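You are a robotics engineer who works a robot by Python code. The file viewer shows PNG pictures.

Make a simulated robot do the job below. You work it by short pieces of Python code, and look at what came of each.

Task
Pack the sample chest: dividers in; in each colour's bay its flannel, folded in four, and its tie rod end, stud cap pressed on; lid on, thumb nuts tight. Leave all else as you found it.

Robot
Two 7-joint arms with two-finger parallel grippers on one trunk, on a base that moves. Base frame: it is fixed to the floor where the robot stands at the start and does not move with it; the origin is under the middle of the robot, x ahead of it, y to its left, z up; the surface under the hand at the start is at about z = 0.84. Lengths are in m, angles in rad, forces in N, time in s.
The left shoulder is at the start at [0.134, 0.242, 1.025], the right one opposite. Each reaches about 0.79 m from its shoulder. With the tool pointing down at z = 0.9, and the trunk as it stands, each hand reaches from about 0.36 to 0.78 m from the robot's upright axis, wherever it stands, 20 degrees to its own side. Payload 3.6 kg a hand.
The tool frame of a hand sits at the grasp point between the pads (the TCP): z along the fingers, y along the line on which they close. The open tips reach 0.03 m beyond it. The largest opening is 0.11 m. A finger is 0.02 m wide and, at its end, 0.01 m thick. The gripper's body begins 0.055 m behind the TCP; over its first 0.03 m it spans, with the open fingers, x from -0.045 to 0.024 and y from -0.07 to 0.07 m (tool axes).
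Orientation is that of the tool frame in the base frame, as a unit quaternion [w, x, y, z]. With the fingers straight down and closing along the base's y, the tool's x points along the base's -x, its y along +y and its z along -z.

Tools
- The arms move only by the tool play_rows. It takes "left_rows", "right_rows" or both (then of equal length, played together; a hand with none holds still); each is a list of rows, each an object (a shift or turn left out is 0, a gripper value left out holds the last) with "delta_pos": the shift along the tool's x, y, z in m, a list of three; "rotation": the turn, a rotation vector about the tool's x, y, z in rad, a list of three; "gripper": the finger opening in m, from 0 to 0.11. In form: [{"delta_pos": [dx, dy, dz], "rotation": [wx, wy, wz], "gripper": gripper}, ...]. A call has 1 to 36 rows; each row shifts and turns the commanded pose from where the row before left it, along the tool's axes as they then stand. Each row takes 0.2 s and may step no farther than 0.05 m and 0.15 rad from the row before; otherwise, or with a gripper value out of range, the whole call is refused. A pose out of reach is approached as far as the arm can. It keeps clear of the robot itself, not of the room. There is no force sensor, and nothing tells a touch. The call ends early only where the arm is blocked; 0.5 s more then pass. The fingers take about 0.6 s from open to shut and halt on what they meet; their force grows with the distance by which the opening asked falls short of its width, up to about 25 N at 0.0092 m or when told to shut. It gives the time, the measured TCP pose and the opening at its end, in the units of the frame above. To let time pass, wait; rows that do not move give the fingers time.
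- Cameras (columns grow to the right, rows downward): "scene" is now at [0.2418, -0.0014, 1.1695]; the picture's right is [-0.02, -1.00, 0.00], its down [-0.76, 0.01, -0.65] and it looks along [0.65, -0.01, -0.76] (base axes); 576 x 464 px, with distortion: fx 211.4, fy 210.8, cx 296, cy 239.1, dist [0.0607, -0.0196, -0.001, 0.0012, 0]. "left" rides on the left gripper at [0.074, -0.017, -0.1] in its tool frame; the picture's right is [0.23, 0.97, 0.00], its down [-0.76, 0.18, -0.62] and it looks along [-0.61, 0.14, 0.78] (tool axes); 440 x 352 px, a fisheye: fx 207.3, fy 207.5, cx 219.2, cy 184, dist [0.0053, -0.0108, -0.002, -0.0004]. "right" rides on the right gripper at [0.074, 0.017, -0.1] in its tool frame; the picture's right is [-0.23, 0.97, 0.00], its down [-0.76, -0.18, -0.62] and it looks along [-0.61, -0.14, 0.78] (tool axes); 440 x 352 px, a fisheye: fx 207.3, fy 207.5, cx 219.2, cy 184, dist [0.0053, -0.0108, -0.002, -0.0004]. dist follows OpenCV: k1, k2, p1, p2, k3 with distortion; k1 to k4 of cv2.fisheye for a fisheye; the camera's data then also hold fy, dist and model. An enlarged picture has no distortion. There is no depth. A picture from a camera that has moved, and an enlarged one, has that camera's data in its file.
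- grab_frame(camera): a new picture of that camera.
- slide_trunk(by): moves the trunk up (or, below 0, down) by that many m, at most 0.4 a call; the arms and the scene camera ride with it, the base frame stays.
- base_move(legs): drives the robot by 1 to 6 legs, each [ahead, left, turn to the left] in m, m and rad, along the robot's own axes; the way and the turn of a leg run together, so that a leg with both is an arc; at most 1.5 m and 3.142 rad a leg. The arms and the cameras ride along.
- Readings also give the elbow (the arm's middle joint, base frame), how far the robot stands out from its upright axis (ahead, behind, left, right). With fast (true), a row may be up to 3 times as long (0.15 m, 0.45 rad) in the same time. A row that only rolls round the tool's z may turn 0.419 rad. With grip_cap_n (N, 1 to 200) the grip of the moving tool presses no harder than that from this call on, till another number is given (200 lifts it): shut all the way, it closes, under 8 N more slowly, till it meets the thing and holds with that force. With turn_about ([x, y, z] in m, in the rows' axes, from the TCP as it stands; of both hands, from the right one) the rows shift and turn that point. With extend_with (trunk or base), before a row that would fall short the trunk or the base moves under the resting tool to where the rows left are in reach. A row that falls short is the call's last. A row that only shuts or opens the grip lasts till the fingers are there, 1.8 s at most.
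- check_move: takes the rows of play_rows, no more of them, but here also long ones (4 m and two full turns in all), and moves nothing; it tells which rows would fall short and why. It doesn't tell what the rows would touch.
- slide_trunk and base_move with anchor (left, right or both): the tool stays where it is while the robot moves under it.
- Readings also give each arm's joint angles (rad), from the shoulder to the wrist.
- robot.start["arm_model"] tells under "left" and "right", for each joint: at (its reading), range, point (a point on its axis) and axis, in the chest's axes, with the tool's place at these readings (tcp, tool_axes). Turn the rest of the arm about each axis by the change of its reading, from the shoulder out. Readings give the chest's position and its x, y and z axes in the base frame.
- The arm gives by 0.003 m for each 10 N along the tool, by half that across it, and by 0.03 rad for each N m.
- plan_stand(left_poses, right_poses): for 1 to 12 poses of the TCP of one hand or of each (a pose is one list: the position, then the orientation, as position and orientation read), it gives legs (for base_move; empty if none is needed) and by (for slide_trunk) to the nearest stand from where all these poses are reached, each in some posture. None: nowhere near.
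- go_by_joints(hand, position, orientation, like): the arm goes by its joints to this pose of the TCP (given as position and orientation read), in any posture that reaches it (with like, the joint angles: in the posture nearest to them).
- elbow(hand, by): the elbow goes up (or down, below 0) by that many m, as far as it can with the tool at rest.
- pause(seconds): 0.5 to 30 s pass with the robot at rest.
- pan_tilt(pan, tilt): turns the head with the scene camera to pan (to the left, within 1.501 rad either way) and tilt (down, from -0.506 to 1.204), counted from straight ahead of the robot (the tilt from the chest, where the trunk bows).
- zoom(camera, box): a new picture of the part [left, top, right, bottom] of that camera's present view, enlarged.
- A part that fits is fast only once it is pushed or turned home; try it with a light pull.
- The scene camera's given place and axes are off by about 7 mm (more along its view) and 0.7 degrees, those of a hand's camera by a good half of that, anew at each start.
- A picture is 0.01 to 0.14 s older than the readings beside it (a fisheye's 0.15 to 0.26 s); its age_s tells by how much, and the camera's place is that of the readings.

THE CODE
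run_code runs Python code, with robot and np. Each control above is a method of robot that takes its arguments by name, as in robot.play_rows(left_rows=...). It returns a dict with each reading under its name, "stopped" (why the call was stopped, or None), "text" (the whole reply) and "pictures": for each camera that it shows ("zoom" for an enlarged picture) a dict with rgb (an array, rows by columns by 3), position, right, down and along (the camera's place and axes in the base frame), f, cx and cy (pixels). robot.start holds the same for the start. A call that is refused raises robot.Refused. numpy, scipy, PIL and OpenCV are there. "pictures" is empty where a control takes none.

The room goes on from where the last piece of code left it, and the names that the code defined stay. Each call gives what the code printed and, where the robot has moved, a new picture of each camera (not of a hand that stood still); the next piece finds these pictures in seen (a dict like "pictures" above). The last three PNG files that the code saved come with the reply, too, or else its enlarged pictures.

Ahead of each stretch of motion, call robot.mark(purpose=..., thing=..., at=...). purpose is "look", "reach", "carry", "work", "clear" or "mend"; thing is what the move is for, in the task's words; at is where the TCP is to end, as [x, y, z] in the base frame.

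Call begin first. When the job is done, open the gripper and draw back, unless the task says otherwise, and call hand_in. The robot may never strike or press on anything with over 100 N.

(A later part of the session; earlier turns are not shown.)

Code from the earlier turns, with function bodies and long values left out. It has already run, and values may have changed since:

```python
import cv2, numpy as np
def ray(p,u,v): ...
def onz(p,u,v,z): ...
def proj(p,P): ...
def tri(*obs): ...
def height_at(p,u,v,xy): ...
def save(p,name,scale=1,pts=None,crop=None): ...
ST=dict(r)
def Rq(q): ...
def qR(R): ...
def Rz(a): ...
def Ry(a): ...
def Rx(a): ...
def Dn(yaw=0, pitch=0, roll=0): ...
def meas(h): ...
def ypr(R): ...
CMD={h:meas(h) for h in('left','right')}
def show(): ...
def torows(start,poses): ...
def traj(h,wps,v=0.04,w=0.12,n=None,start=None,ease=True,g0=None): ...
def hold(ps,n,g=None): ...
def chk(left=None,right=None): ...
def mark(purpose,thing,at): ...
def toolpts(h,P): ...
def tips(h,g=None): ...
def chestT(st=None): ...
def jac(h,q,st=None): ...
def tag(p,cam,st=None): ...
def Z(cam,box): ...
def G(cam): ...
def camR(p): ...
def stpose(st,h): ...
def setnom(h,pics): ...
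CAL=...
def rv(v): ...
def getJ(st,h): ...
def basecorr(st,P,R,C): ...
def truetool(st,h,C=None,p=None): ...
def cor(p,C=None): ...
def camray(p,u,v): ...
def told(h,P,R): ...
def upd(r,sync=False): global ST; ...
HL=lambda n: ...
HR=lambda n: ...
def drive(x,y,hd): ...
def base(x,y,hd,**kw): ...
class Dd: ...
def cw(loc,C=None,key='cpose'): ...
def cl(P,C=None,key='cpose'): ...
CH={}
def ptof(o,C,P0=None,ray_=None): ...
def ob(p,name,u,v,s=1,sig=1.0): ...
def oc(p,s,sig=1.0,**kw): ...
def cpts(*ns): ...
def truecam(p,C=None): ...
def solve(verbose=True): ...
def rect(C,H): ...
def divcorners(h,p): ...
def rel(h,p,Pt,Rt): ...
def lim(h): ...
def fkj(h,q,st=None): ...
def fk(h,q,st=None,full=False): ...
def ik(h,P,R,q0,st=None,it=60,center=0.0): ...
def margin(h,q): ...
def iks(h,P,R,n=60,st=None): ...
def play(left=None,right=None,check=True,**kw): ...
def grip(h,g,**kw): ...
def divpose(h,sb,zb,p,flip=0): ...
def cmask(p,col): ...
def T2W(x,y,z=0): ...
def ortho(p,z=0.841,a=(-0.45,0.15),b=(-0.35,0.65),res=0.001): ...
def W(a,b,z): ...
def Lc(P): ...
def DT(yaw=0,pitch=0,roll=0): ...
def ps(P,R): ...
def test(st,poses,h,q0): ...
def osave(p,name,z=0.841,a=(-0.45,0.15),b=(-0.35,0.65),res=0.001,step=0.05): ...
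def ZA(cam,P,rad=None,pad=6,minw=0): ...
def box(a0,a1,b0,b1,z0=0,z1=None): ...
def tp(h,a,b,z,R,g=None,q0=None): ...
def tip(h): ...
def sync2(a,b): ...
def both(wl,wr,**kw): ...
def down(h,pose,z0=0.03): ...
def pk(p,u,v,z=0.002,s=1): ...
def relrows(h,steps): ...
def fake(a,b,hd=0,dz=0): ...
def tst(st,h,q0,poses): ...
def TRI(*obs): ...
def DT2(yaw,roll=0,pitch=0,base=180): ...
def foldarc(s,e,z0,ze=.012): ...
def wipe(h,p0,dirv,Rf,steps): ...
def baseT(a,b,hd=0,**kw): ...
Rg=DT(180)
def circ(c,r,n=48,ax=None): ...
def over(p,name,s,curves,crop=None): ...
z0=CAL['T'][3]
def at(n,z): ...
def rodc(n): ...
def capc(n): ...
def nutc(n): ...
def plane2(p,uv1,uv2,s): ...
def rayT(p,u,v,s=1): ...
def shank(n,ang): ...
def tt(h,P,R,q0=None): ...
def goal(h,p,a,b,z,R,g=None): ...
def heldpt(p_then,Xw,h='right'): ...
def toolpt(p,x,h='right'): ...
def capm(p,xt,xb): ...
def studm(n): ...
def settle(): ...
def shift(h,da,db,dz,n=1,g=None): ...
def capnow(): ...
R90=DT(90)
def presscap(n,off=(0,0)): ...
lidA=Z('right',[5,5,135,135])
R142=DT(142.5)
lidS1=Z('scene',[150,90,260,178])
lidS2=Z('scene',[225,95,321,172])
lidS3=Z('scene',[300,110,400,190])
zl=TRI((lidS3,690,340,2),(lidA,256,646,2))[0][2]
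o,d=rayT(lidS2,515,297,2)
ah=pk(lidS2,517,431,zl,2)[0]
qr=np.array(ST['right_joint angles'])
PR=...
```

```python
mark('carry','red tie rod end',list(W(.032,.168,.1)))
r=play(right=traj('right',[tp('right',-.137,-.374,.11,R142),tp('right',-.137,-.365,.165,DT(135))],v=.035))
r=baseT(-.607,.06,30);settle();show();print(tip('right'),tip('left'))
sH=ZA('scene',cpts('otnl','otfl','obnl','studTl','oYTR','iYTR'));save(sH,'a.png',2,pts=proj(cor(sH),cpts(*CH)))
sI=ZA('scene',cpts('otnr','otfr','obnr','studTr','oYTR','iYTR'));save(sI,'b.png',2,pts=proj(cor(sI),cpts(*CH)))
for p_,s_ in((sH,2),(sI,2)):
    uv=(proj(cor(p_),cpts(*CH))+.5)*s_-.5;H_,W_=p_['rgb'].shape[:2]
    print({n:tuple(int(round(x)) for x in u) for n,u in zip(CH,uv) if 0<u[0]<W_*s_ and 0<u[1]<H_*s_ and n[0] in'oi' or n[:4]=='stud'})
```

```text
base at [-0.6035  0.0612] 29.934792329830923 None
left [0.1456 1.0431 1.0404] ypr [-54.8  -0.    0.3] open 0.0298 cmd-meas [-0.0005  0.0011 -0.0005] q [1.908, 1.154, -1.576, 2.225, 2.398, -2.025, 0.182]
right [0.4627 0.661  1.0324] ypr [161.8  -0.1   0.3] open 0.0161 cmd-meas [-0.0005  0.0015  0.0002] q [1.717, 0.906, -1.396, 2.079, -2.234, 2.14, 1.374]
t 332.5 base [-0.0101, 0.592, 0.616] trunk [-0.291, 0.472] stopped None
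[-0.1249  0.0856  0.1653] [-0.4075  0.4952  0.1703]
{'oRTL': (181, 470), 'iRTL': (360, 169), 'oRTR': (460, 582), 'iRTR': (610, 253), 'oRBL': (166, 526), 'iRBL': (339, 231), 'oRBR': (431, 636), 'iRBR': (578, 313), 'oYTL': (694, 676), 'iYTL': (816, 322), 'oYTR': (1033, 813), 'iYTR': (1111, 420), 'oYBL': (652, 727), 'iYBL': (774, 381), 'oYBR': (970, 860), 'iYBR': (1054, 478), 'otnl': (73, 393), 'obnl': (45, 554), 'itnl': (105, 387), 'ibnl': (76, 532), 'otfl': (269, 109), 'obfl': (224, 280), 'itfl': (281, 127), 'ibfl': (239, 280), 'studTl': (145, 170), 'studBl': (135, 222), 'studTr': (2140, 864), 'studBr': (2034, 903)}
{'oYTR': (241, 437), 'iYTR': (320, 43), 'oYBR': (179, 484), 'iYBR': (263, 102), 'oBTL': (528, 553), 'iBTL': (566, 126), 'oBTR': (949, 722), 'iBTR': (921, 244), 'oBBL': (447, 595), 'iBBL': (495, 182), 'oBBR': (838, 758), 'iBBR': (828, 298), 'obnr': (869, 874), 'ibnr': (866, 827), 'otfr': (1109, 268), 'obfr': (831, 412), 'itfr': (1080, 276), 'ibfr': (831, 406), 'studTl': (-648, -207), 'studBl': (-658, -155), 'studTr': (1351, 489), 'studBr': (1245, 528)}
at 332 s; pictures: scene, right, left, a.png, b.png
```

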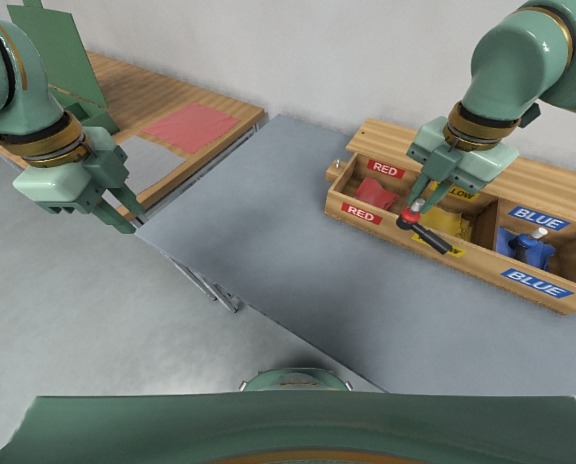

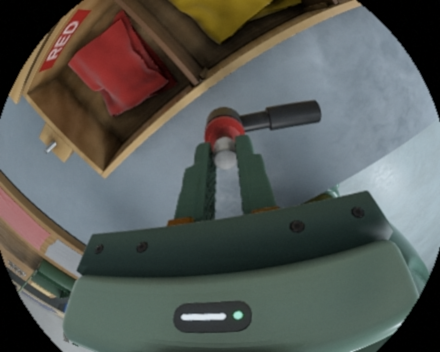

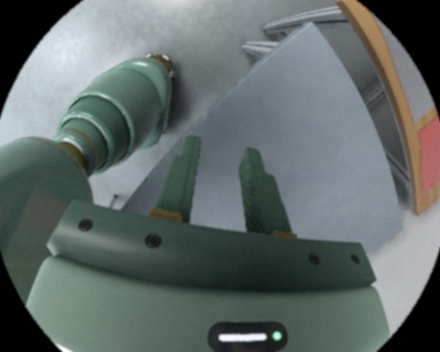

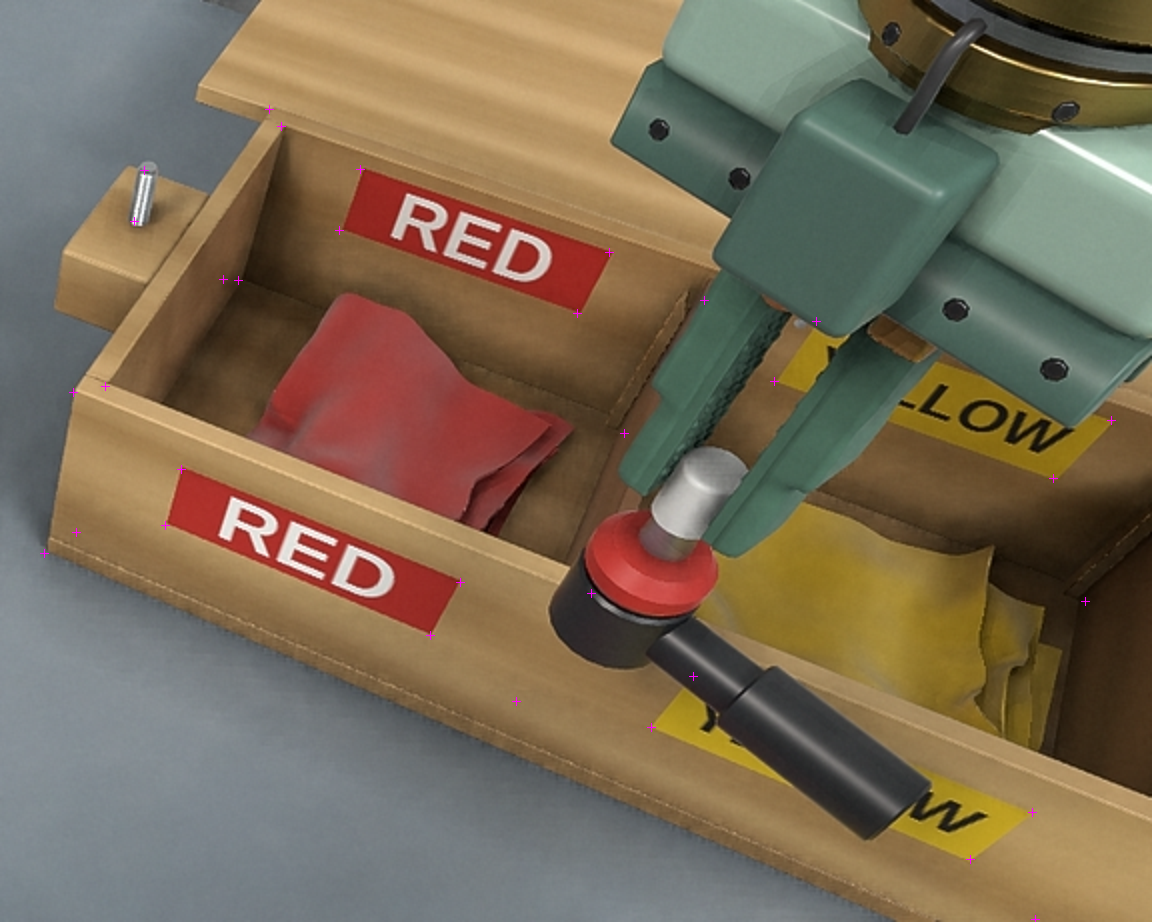

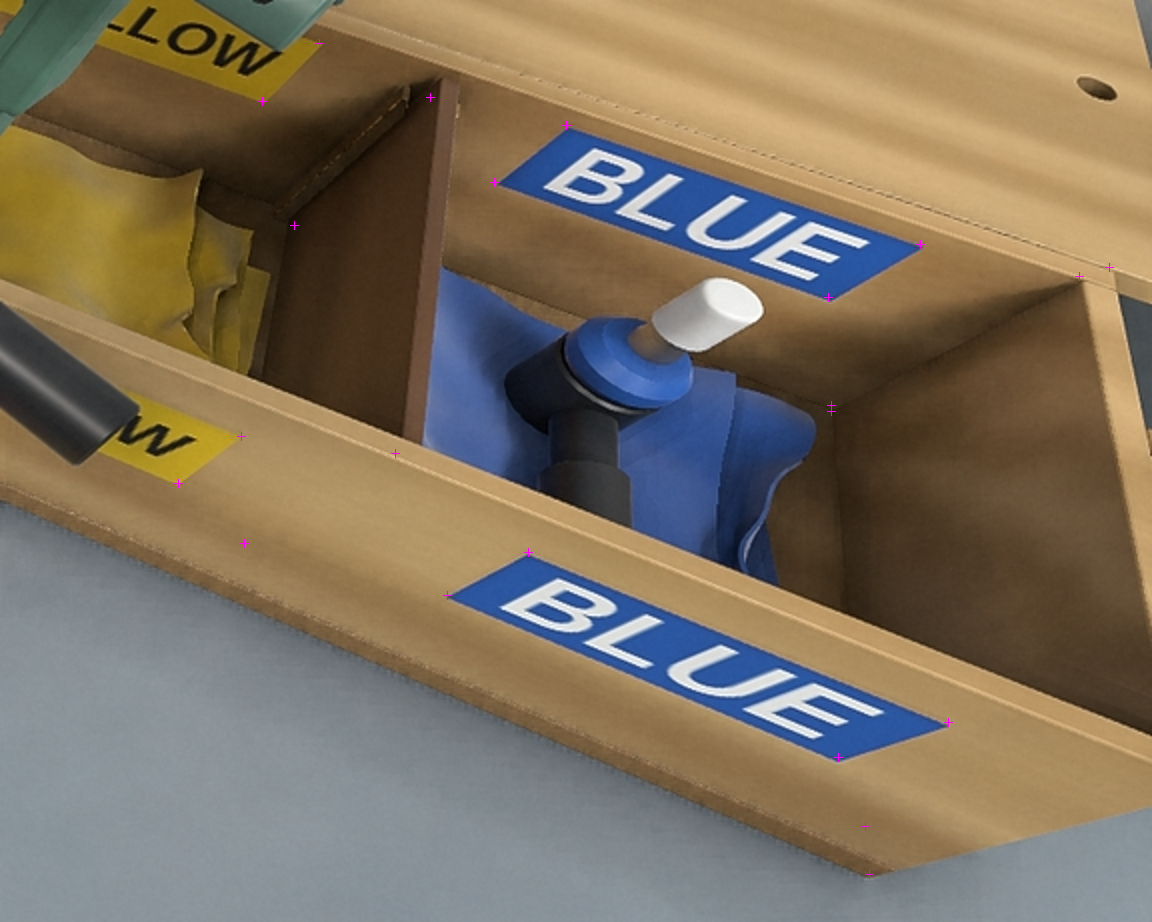

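```python
oc(sH,2,oRTL=(182,467),oRTR=(461,580),oRBL=(167,523),oRBR=(431,634),iRTL=(363,168),iRTR=(612,252),iRBL=(342,230),iRBR=(580,312),otnl=(76,389),studTl=(148,168),oYBL=(654,726),oYBR=(971,860),oYTR=(1034,813))
oc(sI,2,oBTL=(529,555),oBTR=(951,724),oBBL=(448,596),oBBR=(839,761),iBTL=(567,127),iBTR=(924,246),iBBL=(497,183),iBBR=(831,301),obnr=(871,877))
solve(['b5'])
q1=ZA('right',[W(-.08,.09,.01),W(.08,.09,.01),W(-.08,.25,.01),W(.08,.25,.01)]);save(q1,'a.png',2)
q2=ZA('scene',[W(-.08,.09,.01),W(.08,.09,.01),W(-.08,.25,.01),W(.08,.25,.04)]);save(q2,'b.png',1.7)
osave(q1,'c.png',z0+.02,(-.1,.1),(.07,.28),0.0004)
```

```text
chi2 135.3 nobs 299 bad []
b5 [-0.0003 -0.0016  0.0035] +- [0.0013 0.0015 0.0019]
at 332 s; pictures: a.png, b.png, c.png
```

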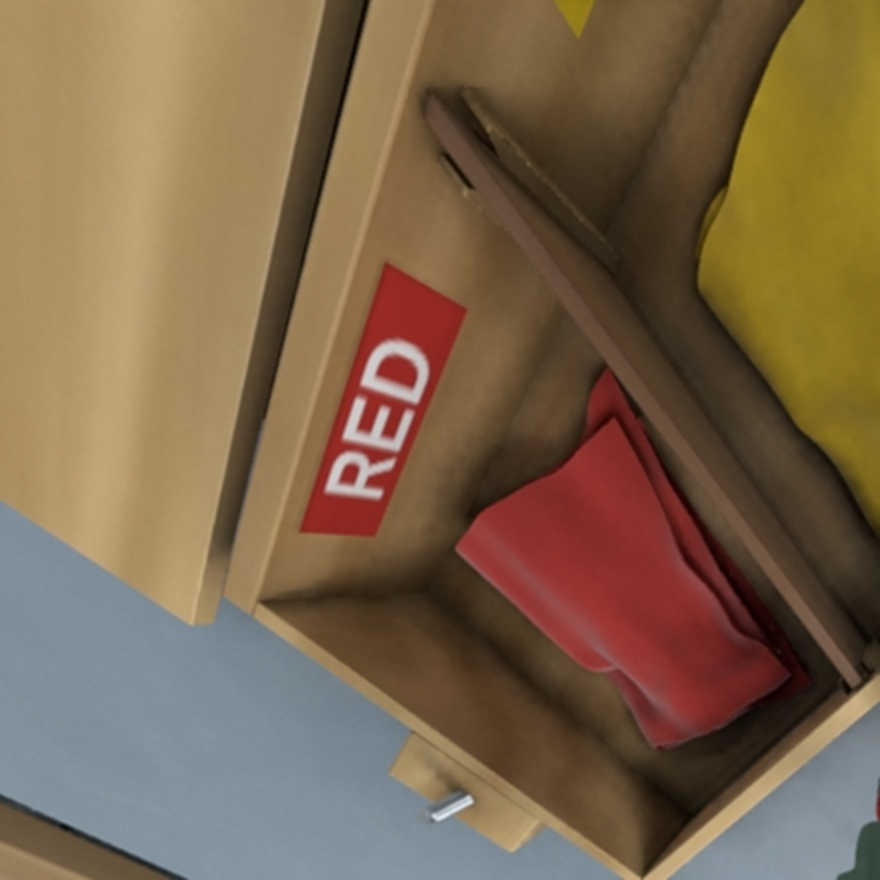

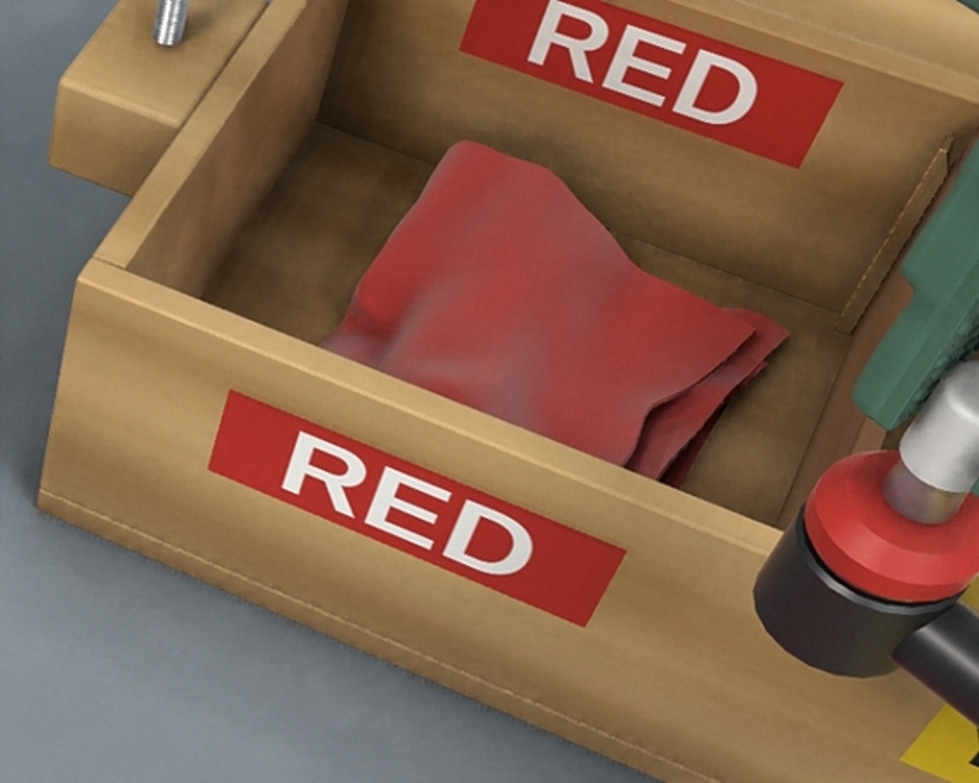

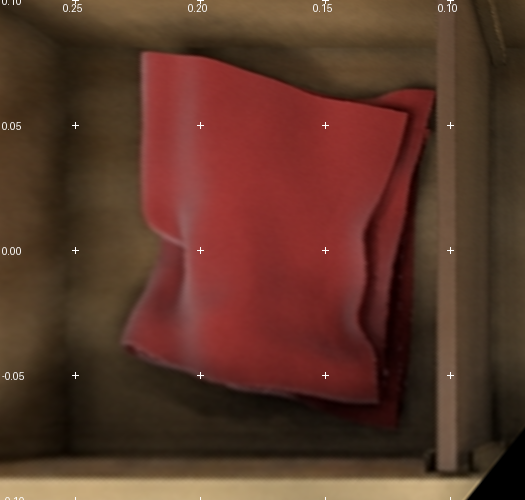

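```python
wp=[tp('right',-.06,.13,.175,DT(130)),tp('right',.015,.168,.168,DT(98)),tp('right',.031,.173,.13,R90),tp('right',.031,.174,.092,R90)]
t=traj('right',wp,v=.03,w=.13,ease=True)
t+=[tp('right',.031,b_,z,R90) for b_,z in((.175,.084),(.176,.078),(.176,.073),(.176,.069))]
r=play(right=t);settle();show();print(tip('right'))
p1=Z('right',[110,30,350,230]);save(p1,'a.png',1.8)
q2=ZA('scene',[W(-.08,.09,.01),W(.08,.09,.01),W(-.08,.25,.01),W(.08,.25,.04)]);save(q2,'b.png',1.5)
```

```text
left [0.1455 1.0433 1.0403] ypr [-54.8  -0.    0.3] open 0.0298 cmd-meas [-0.0004  0.0009 -0.0004] q [1.908, 1.154, -1.576, 2.225, 2.398, -2.025, 0.182]
right [0.6093 0.7652 0.9364] ypr [95.4 -0.6 -0.1] open 0.0161 cmd-meas [ 0.0006  0.0005 -0.    ] q [1.511, 0.497, -1.333, 1.164, -2.457, 1.988, 2.077]
t 337.2 base [-0.0101, 0.592, 0.616] trunk [-0.291, 0.472] stopped None
[0.0303 0.1755 0.069 ]
at 337 s; pictures: scene, right, a.png, b.png
```

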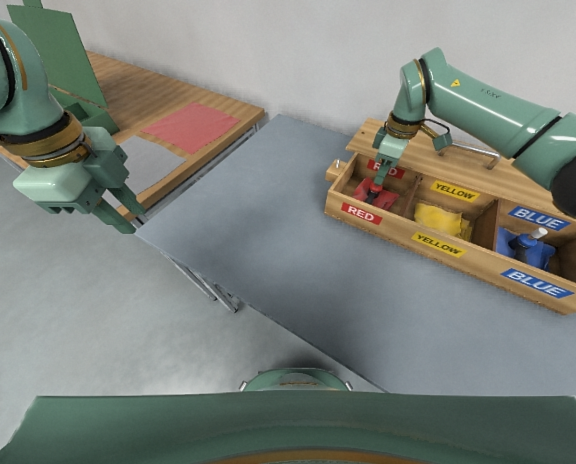

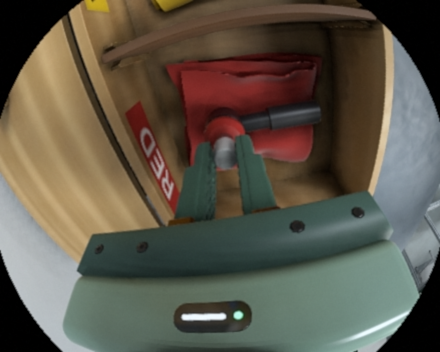

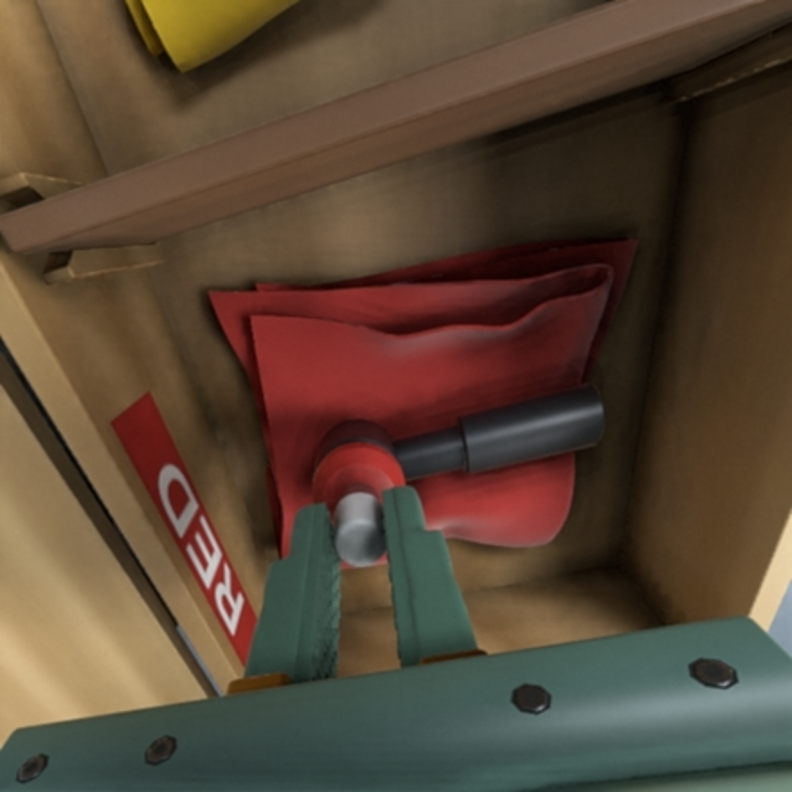

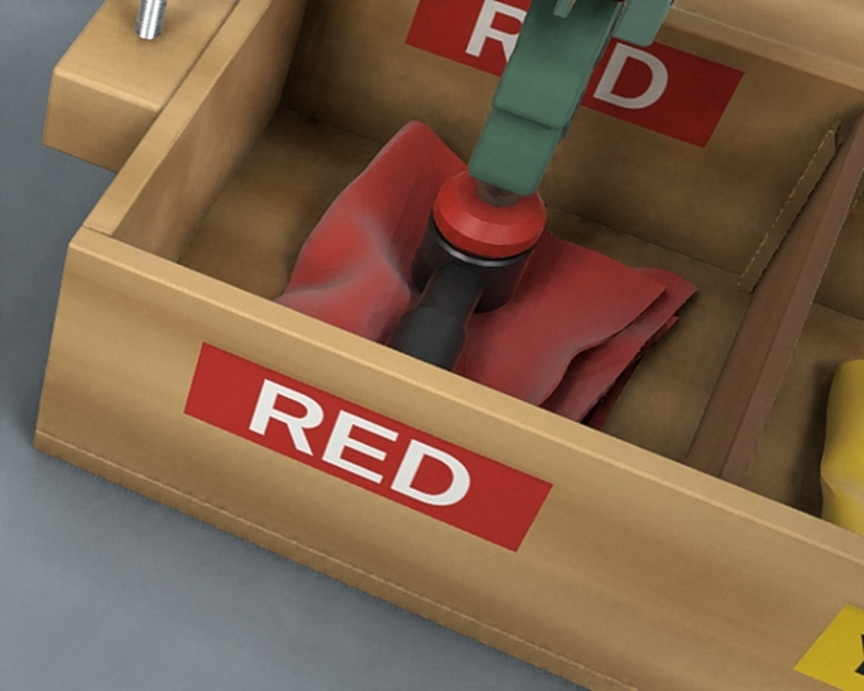

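```python
mark('clear','red tie rod end',list(W(.03,.17,.15)))
r=play(right=shift('right',0,0,-.0022,1));show();print(tip('right'))
t=[(CMD['right'][0],CMD['right'][1],g) for g in(.02,.034,.034)]
yc=Lc(CAL['ystud'])+[.0004,0,0]
wp=[tp('right',.03,.174,.10,R90,.034),tp('right',.015,.11,.14,DT(100),.034),tp('right',-.012,-.27,.145,DT(168),.034),tp('right',yc[0],yc[1]+.012,.11,DT(179),.034),tp('right',yc[0],yc[1]+.001,.084,Rg,.034)]
t2=traj('right',wp,g0=.034,v=.045,w=.135)
r=play(right=t)
mark('reach','yellow tie rod end',list(W(yc[0],yc[1],.084)))
r=play(right=t2);settle();show();print(tip('right'))
cv=[circ(W(yc[0],yc[1],.0645),.008),circ(W(yc[0],yc[1],.048),.0082),circ(W(yc[0],yc[1],.031),.0168)]
rE=Z('right',[170,70,280,180]);over(rE,'a.png',2,cv)
q2=ZA('scene',[W(-.08,.09,.01),W(.08,.09,.01),W(-.08,.25,.01),W(.08,.25,.08)]);over(q2,'b.png',1.5,[circ(W(.0303,.1755,.079),.008)])
rJ=ZA('right',cpts('studTr','studBr','otfr','otnr'));save(rJ,'c.png',2,pts=proj(cor(rJ),cpts(*CH)))
```

```text
left [0.1453 1.0432 1.0404] ypr [-54.8   0.1   0.3] open 0.0298 cmd-meas [-0.0002  0.001  -0.0005] q [1.908, 1.154, -1.576, 2.225, 2.398, -2.025, 0.182]
right [0.61   0.7655 0.9353] ypr [95.4 -0.6  0. ] open 0.0161 cmd-meas [-0.0001  0.0002 -0.0011] q [1.51, 0.496, -1.333, 1.157, -2.457, 1.984, 2.073]
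t 337.7 base [-0.0101, 0.592, 0.616] trunk [-0.291, 0.472] stopped None
[0.031  0.1757 0.0679]
left [0.1453 1.043  1.0405] ypr [-54.8  -0.    0.3] open 0.0298 cmd-meas [-0.0002  0.0012 -0.0006] q [1.908, 1.154, -1.576, 2.225, 2.396, -2.025, 0.182]
right [0.6174 0.2035 0.9493] ypr [-174.7    0.7   -0. ] open 0.0341 cmd-meas [0.0009 0.0004 0.0011] q [1.606, 1.798, -1.602, 1.431, -2.051, 1.73, -0.377]
t 343.6 base [-0.0101, 0.592, 0.616] trunk [-0.291, 0.472] stopped None
[-0.0128 -0.385   0.0825]
at 344 s; pictures: scene, right, a.png, b.png, c.png
```

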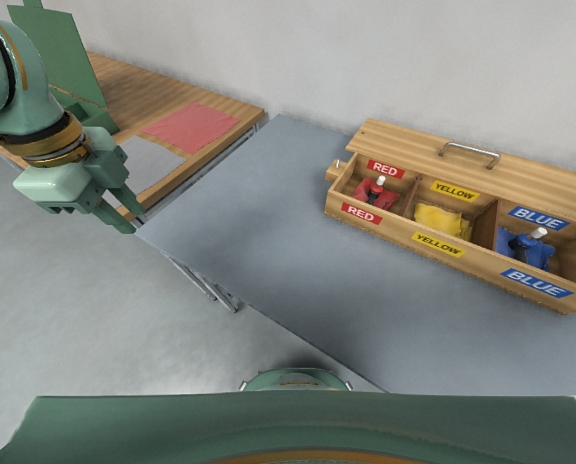

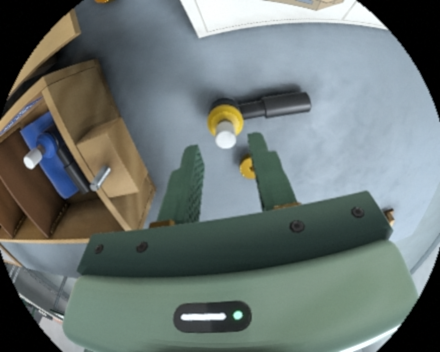

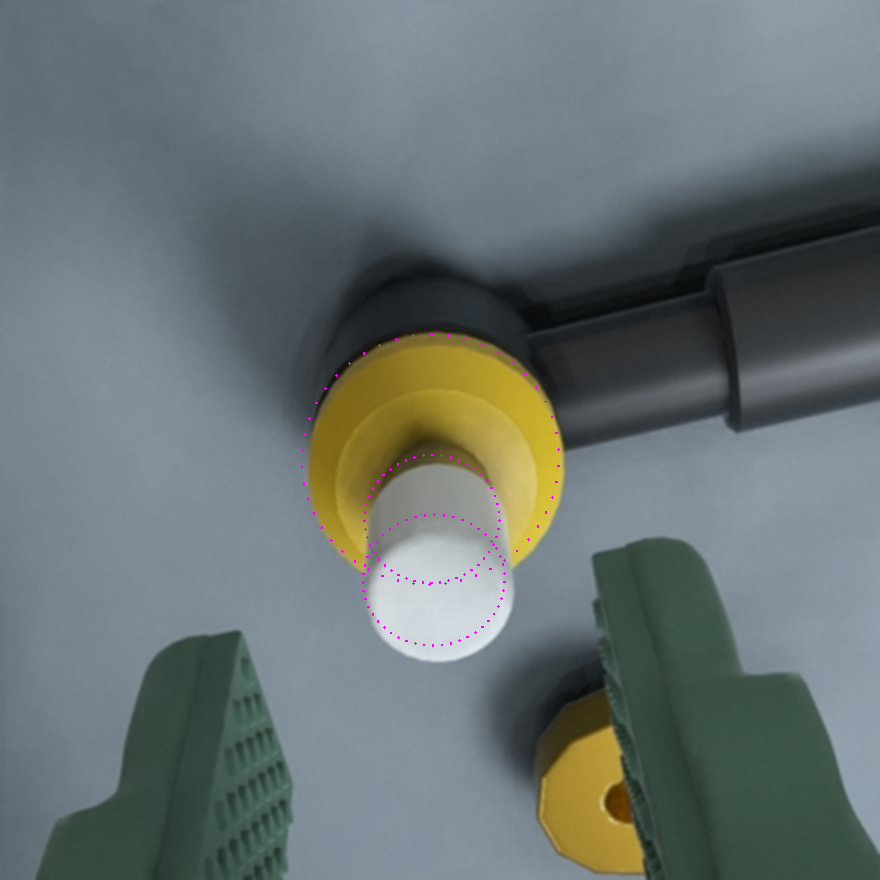

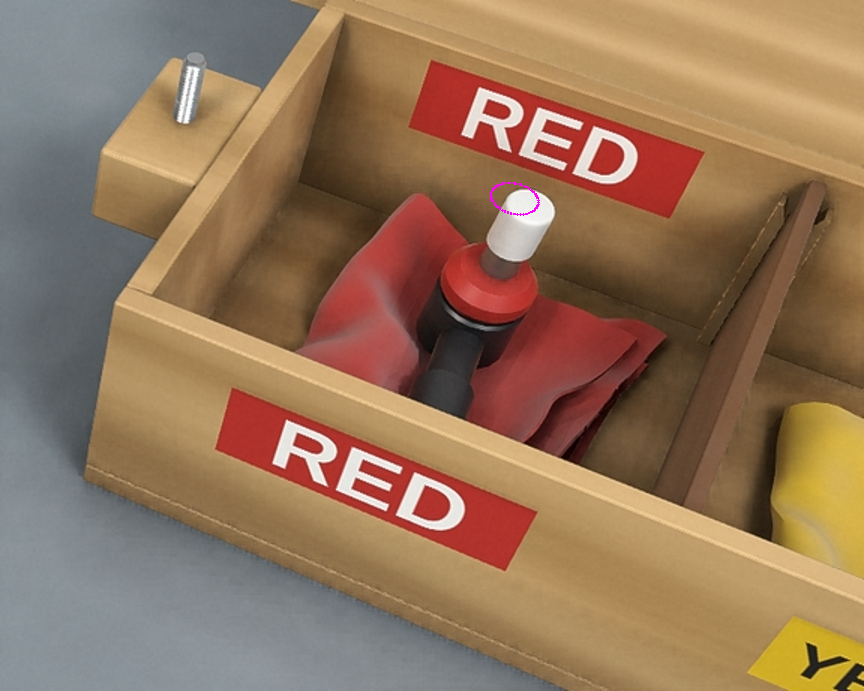

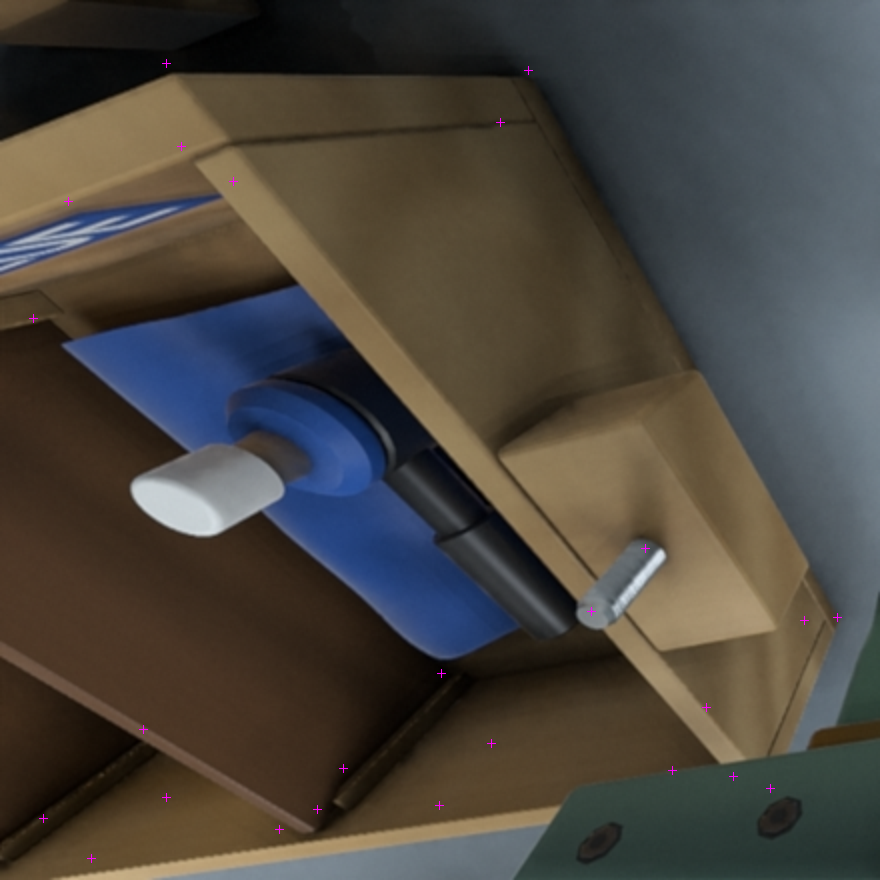

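```python
oc(rJ,2,otfr=(177,73),studTr=(594,614),itfr=(196,161));solve(['b5'])
yc=pk(rE,441,596,.0645,2);print(yc)
ga=tp('right',yc[0],yc[1],.0537,Rg,.034);gb=goal('right',rE,yc[0],yc[1],.0537,Rg,.034)
gc=((ga[0]*.25+gb[0]*.75),ga[1],.034)
r=play(right=down('right',gc,.028));print(tip('right'))
assert np.linalg.norm(tip('right')[:2]-yc[:2])<.0025
mark('carry','yellow tie rod end',list(W(.03,-.005,.1)))
r=play(right=[(gc[0],gc[1],g) for g in(.02,0,0)],check=False);show()
wp=[tp('right',yc[0],yc[1],.075,Rg),tp('right',-.012,-.378,.15,DT(172)),tp('right',-.005,-.30,.19,DT(152)),tp('right',.015,-.12,.185,DT(110)),tp('right',.027,-.02,.16,DT(92)),tp('right',.029,-.006,.092,R90)]
t=traj('right',wp,v=.032,w=.13)
r=play(right=t);settle();show();print(tip('right'))
p1=Z('right',[110,30,350,230]);save(p1,'a.png',1.8)
q2=ZA('scene',[W(-.08,.09,.01),W(.08,.09,.01),W(-.08,-.09,.01),W(.08,-.09,.08)]);save(q2,'b.png',1.5)
```

```text
chi2 138.0 nobs 302 bad []
b5 [ 0.0002 -0.0021  0.0039] +- [0.0011 0.0014 0.0018]
[-0.0124 -0.3864  0.0645]
[-0.0117 -0.386   0.0531]
left [0.1454 1.043  1.0405] ypr [-54.8  -0.    0.3] open 0.0298 cmd-meas [-0.0003  0.0012 -0.0006] q [1.908, 1.154, -1.576, 2.225, 2.396, -2.025, 0.182]
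right [0.6167 0.203  0.9202] ypr [-174.6    0.5    0.6] open 0.0161 cmd-meas [ 0.0009 -0.0002  0.0008] q [1.592, 1.784, -1.686, 1.424, -1.988, 1.6, -0.319]
t 345.5 base [-0.0101, 0.592, 0.616] trunk [-0.291, 0.472] stopped None
left [0.1456 1.0432 1.0403] ypr [-54.7  -0.    0.3] open 0.0298 cmd-meas [-0.0005  0.001  -0.0004] q [1.904, 1.154, -1.576, 2.225, 2.395, -2.023, 0.18]
right [0.6236 0.5834 0.9588] ypr [95.3 -0.5  0. ] open 0.0161 cmd-meas [0.0004 0.0006 0.0001] q [1.37, 1.03, -1.159, 1.613, -2.457, 2.08, 1.923]
t 350.5 base [-0.0101, 0.592, 0.616] trunk [-0.291, 0.472] stopped None
[ 0.0288 -0.0074  0.0919]
at 351 s; pictures: scene, right, a.png, b.png
```

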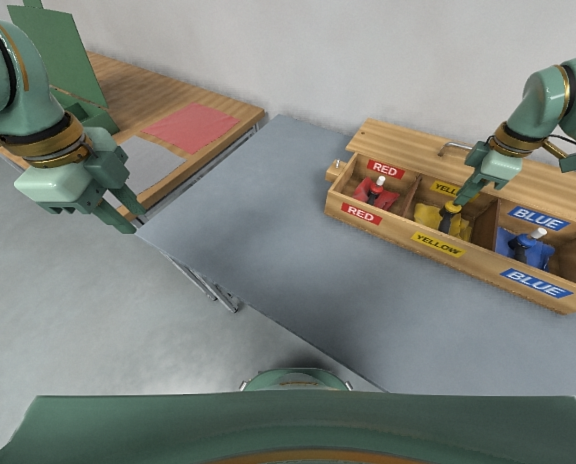

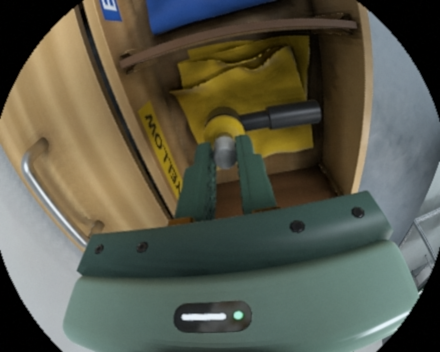

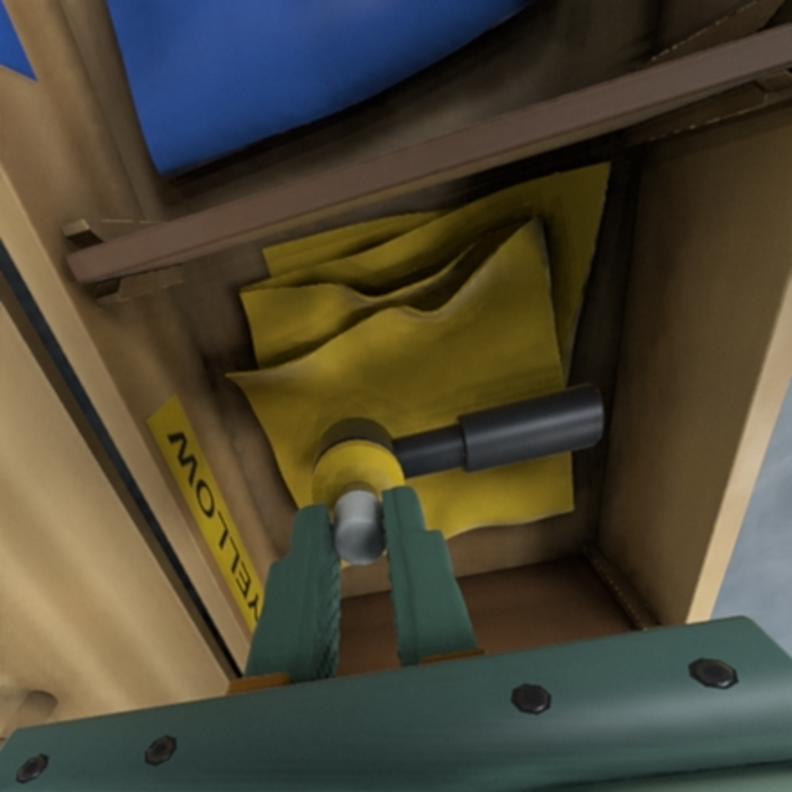

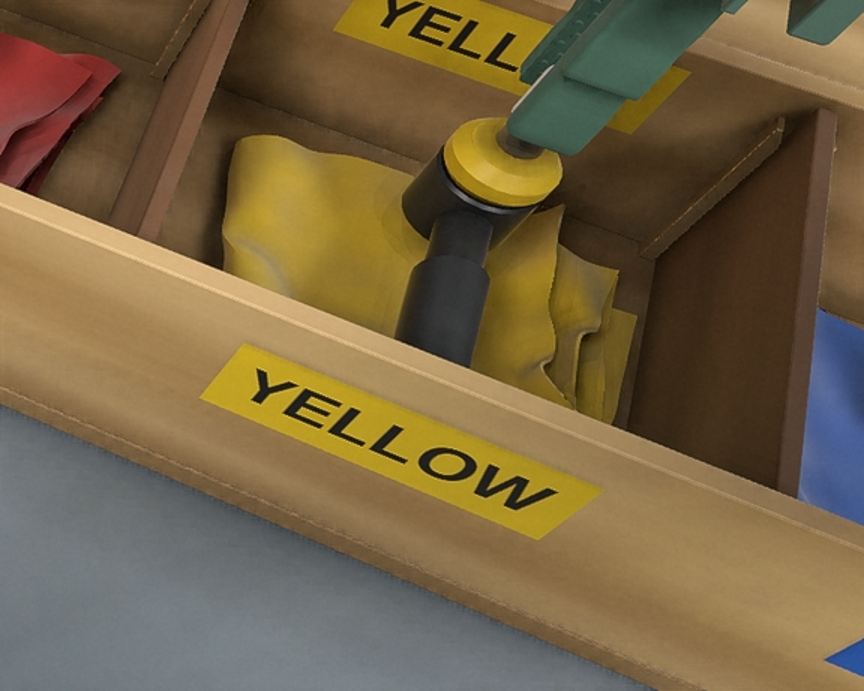

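```python
for u,v in(((226,374),(564,204)),((240,292),(618,269)),((263,250),(637,314))): print(TRI((p1,*u,1.8),(q2,*v,1.5)))
print(pk(p1,611,162,.011,1.8),pk(p1,540,217,.025,1.8),pk(p1,573,512,.018,1.8))
hA=Z('right',[5,115,135,265]);save(hA,'a.png',2)
osave(p1,'b.png',z0+.014,(-.1,.1),(-.1,.1),0.0003)
q3=Z('scene',[430,195,490,250]);save(q3,'c.png',1.6)
```

```text
(array([ 0.074 , -0.0477,  0.0228]), [0.0001, 0.0001])
(array([ 0.0598, -0.0717,  0.0159]), [0.0004, 0.0004])
(array([ 0.0477, -0.082 ,  0.0111]), [0.0, 0.0])
[-0.0736 -0.0773  0.011 ] [-0.0466 -0.069   0.025 ] [-0.0672  0.0511  0.018 ]
at 351 s; pictures: a.png, b.png, c.png
```

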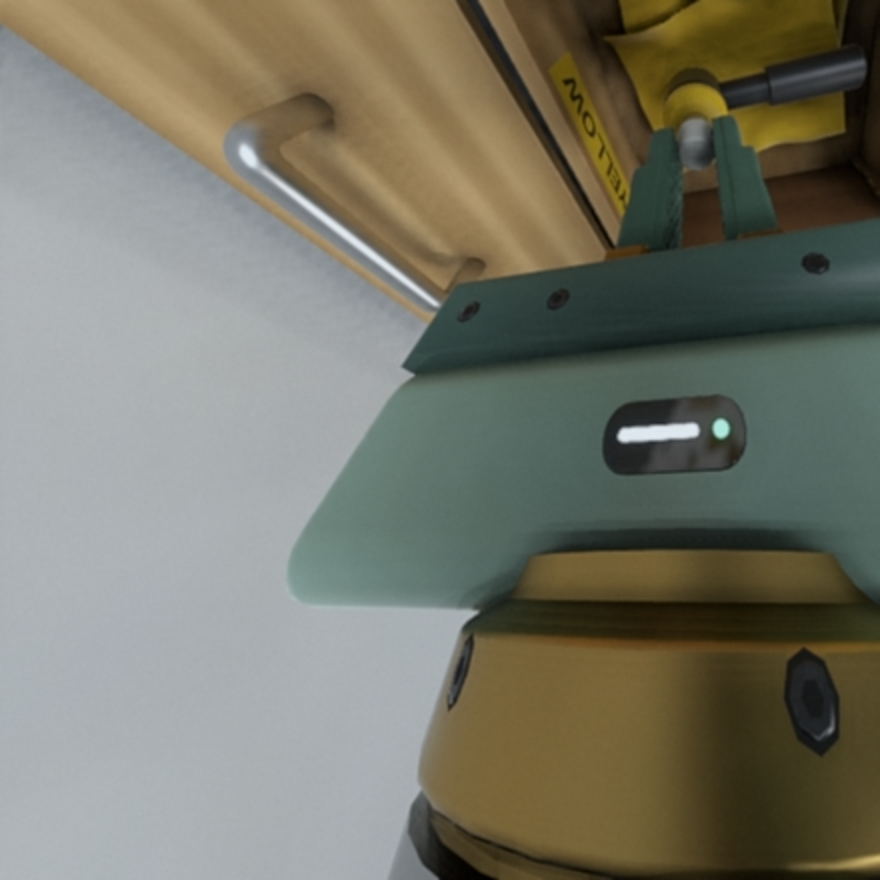

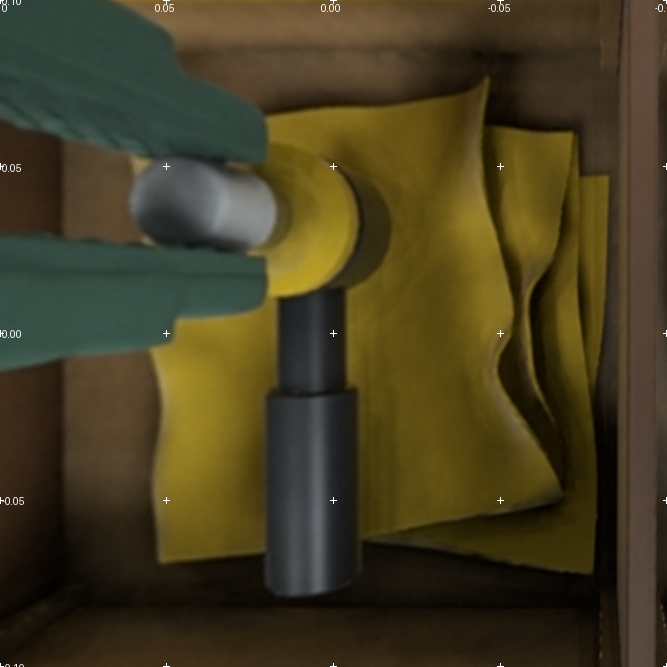

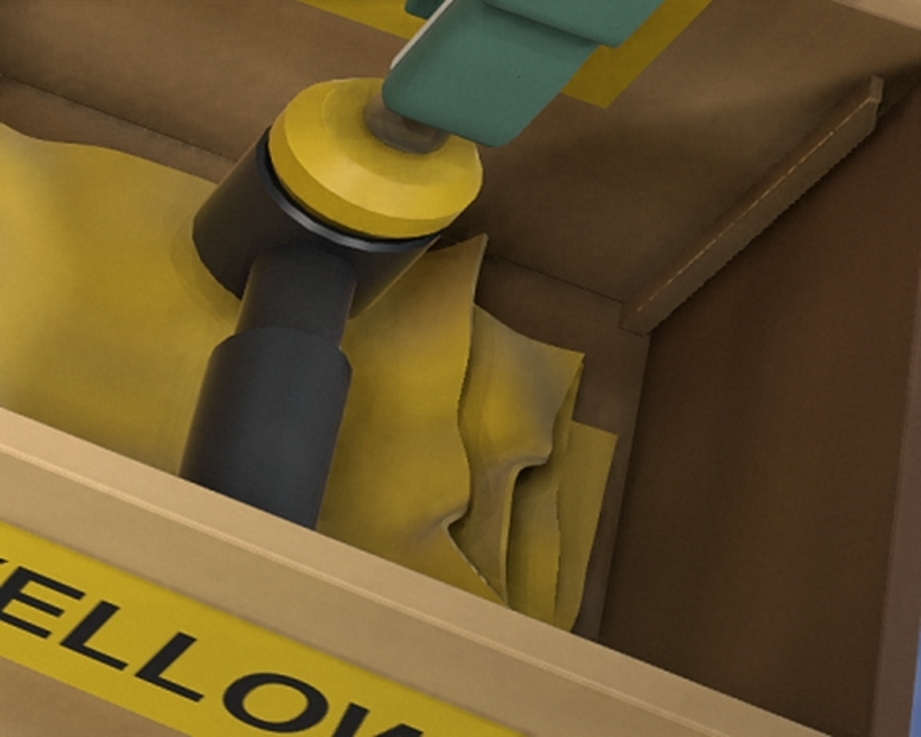

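```python
mark('work','yellow flannel',list(W(.036,-.004,.099)))
t=[tp('right',a_,b_,z,R90) for a_,b_,z in((.036,.0,.085),(.043,.007,.077),(.044,.008,.0715),(.044,.008,.0695),(.042,.005,.0692),(.039,.001,.0692),(.037,-.002,.0692))]
r=play(right=t);settle();show();print(tip('right'))
def ylook():
    p1=Z('right',[110,20,350,220]);osave(p1,'b.png',z0+.014,(-.1,.1),(-.1,.1),0.0003);save(p1,'a.png',1.8)
    q3=Z('scene',[405,185,495,255]);save(q3,'c.png',1.6);return p1,q3
p1,q3=ylook()
```

```text
left [0.1456 1.0431 1.0404] ypr [-54.7  -0.    0.3] open 0.0298 cmd-meas [-0.0005  0.0011 -0.0005] q [1.904, 1.154, -1.576, 2.225, 2.395, -2.023, 0.18]
right [0.6308 0.5889 0.9358] ypr [95.4 -0.5  0. ] open 0.0161 cmd-meas [0.0005 0.0005 0.0003] q [1.326, 0.997, -1.155, 1.559, -2.463, 2.021, 1.93]
t 352.7 base [-0.0101, 0.592, 0.616] trunk [-0.291, 0.472] stopped None
[ 0.0366 -0.0025  0.0689]
at 353 s; pictures: scene, right, b.png, a.png, c.png
```

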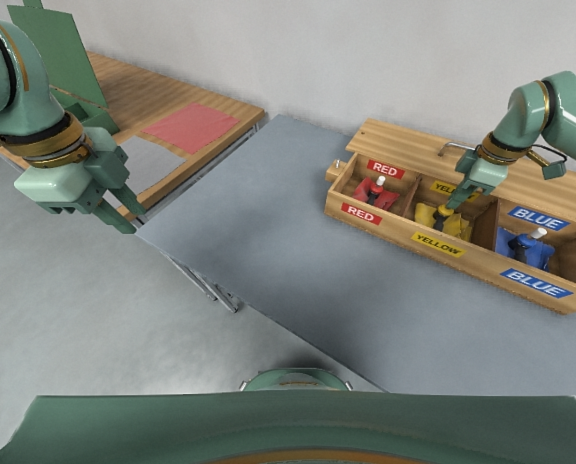

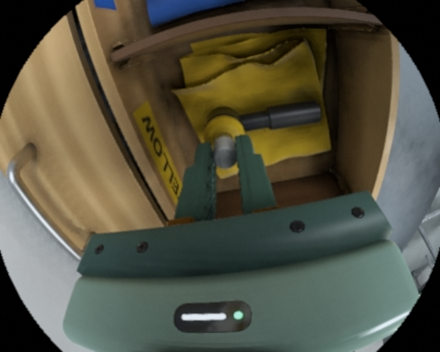

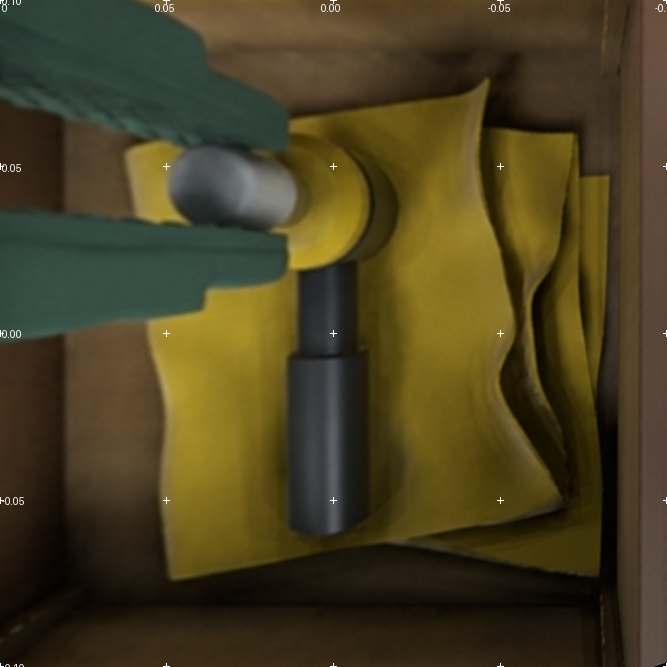

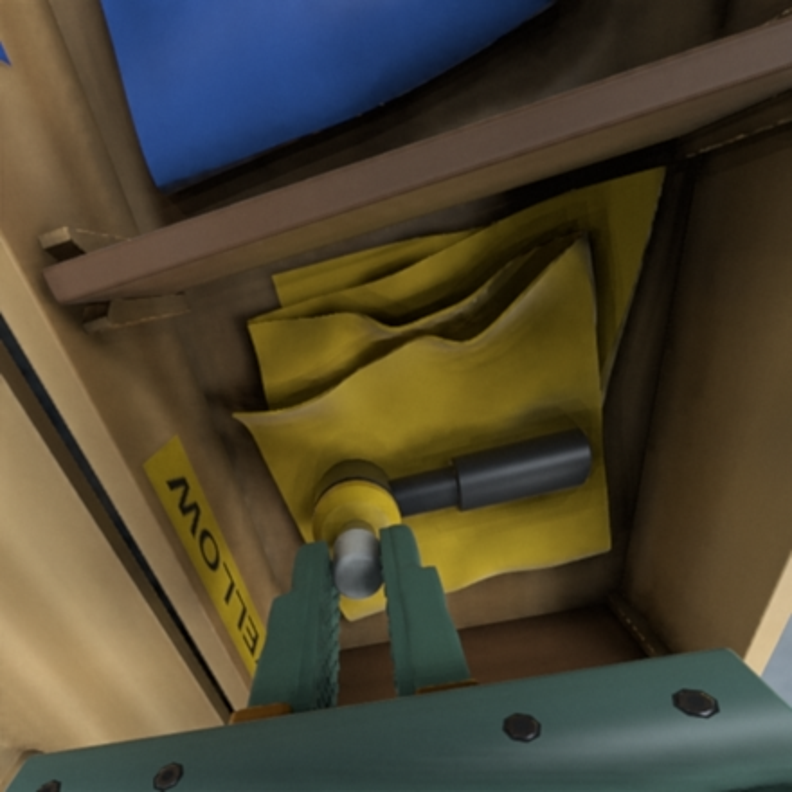

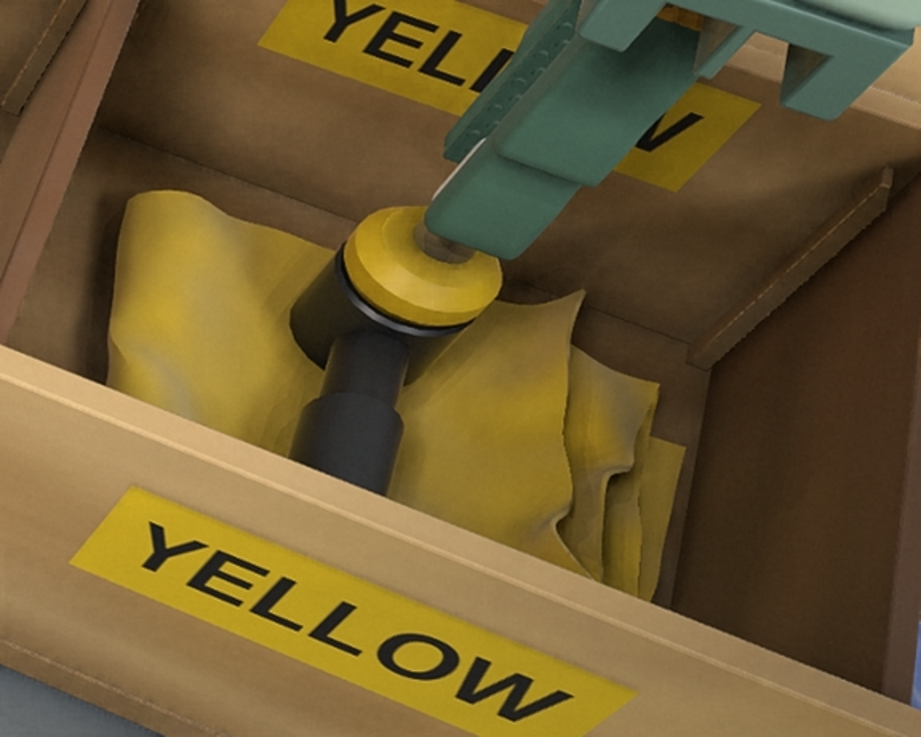

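```python
def curve3(pa,ca,sa,pb,cb,sb):
    """for each pixel of curve ca find the best match on polyline cb"""
    cb=np.array(cb,float);t=np.linspace(0,len(cb)-1,300);dense=np.stack([np.interp(t,np.arange(len(cb)),cb[:,k]) for k in(0,1)],1)
    A,B=cor(pa),cor(pb);out=[]
    for u,v in ca:
        best=min((tri((A,(u+.5)/sa-.5,(v+.5)/sa-.5),(B,(x+.5)/sb-.5,(y+.5)/sb-.5)) for x,y in dense[::2]),key=lambda r:r[1][0])
        out.append((*Lc(best[0]).round(4),best[1][0]))
    return np.array(out)
top_r=[(233,413),(270,410),(300,402),(330,385),(360,369),(400,345),(425,337),(465,341),(510,310),(550,268),(583,240)]
top_s=[(584,290),(575,320),(570,345),(567,385),(563,425),(567,465),(572,500),(563,515),(553,525),(570,550),(597,580)]
print(curve3(p1,top_r,1.8,q3,top_s,1.6))
sec_r=[(249,323),(290,318),(330,313),(365,318),(390,326),(430,315),(470,298)]
sec_s=[(659,382),(648,410),(636,435),(632,468),(608,478),(603,520),(603,570)]
print(curve3(p1,sec_r,1.8,q3,sec_s,1.6))
print(curve3(q3,[(560,297),(530,304),(505,301)],1.6,p1,[(233,413),(250,432),(270,470),(290,510),(305,540)],1.8))
print(TRI((p1,265,405,1.8),(q3,573,346,1.6)))
```

```text
[[ 0.0734 -0.0479  0.0227  0.0001]
 [ 0.0592 -0.0462  0.0255  0.0001]
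 [ 0.0477 -0.0463  0.0258  0.0001]
 [ 0.0361 -0.0486  0.0231  0.    ]
 [ 0.0247 -0.0507  0.0213  0.    ]
 [ 0.0098 -0.0545  0.0207  0.    ]
 [ 0.0011 -0.0548  0.0203  0.    ]
 [-0.011  -0.0512  0.0256  0.    ]
 [-0.0242 -0.0569  0.0304  0.    ]
 [-0.0324 -0.0609  0.0353  0.0042]
 [-0.0379 -0.062   0.0402  0.0076]]
[[ 0.0594 -0.0722  0.0137  0.    ]
 [ 0.0451 -0.0703  0.0135  0.    ]
 [ 0.0311 -0.0685  0.0166  0.    ]
 [ 0.02   -0.0649  0.0245  0.    ]
 [ 0.0128 -0.0615  0.0314  0.    ]
 [-0.0007 -0.0609  0.0246  0.    ]
 [-0.0134 -0.0622  0.0251  0.0001]]
[[ 0.0729 -0.0444  0.0193  0.    ]
 [ 0.0727 -0.0402  0.0141  0.    ]
 [ 0.0716 -0.0348  0.0132  0.    ]]
(array([ 0.0608, -0.0488,  0.0178]), [0.002, 0.002])
at 353 s; pictures: none, as the robot has not moved
```

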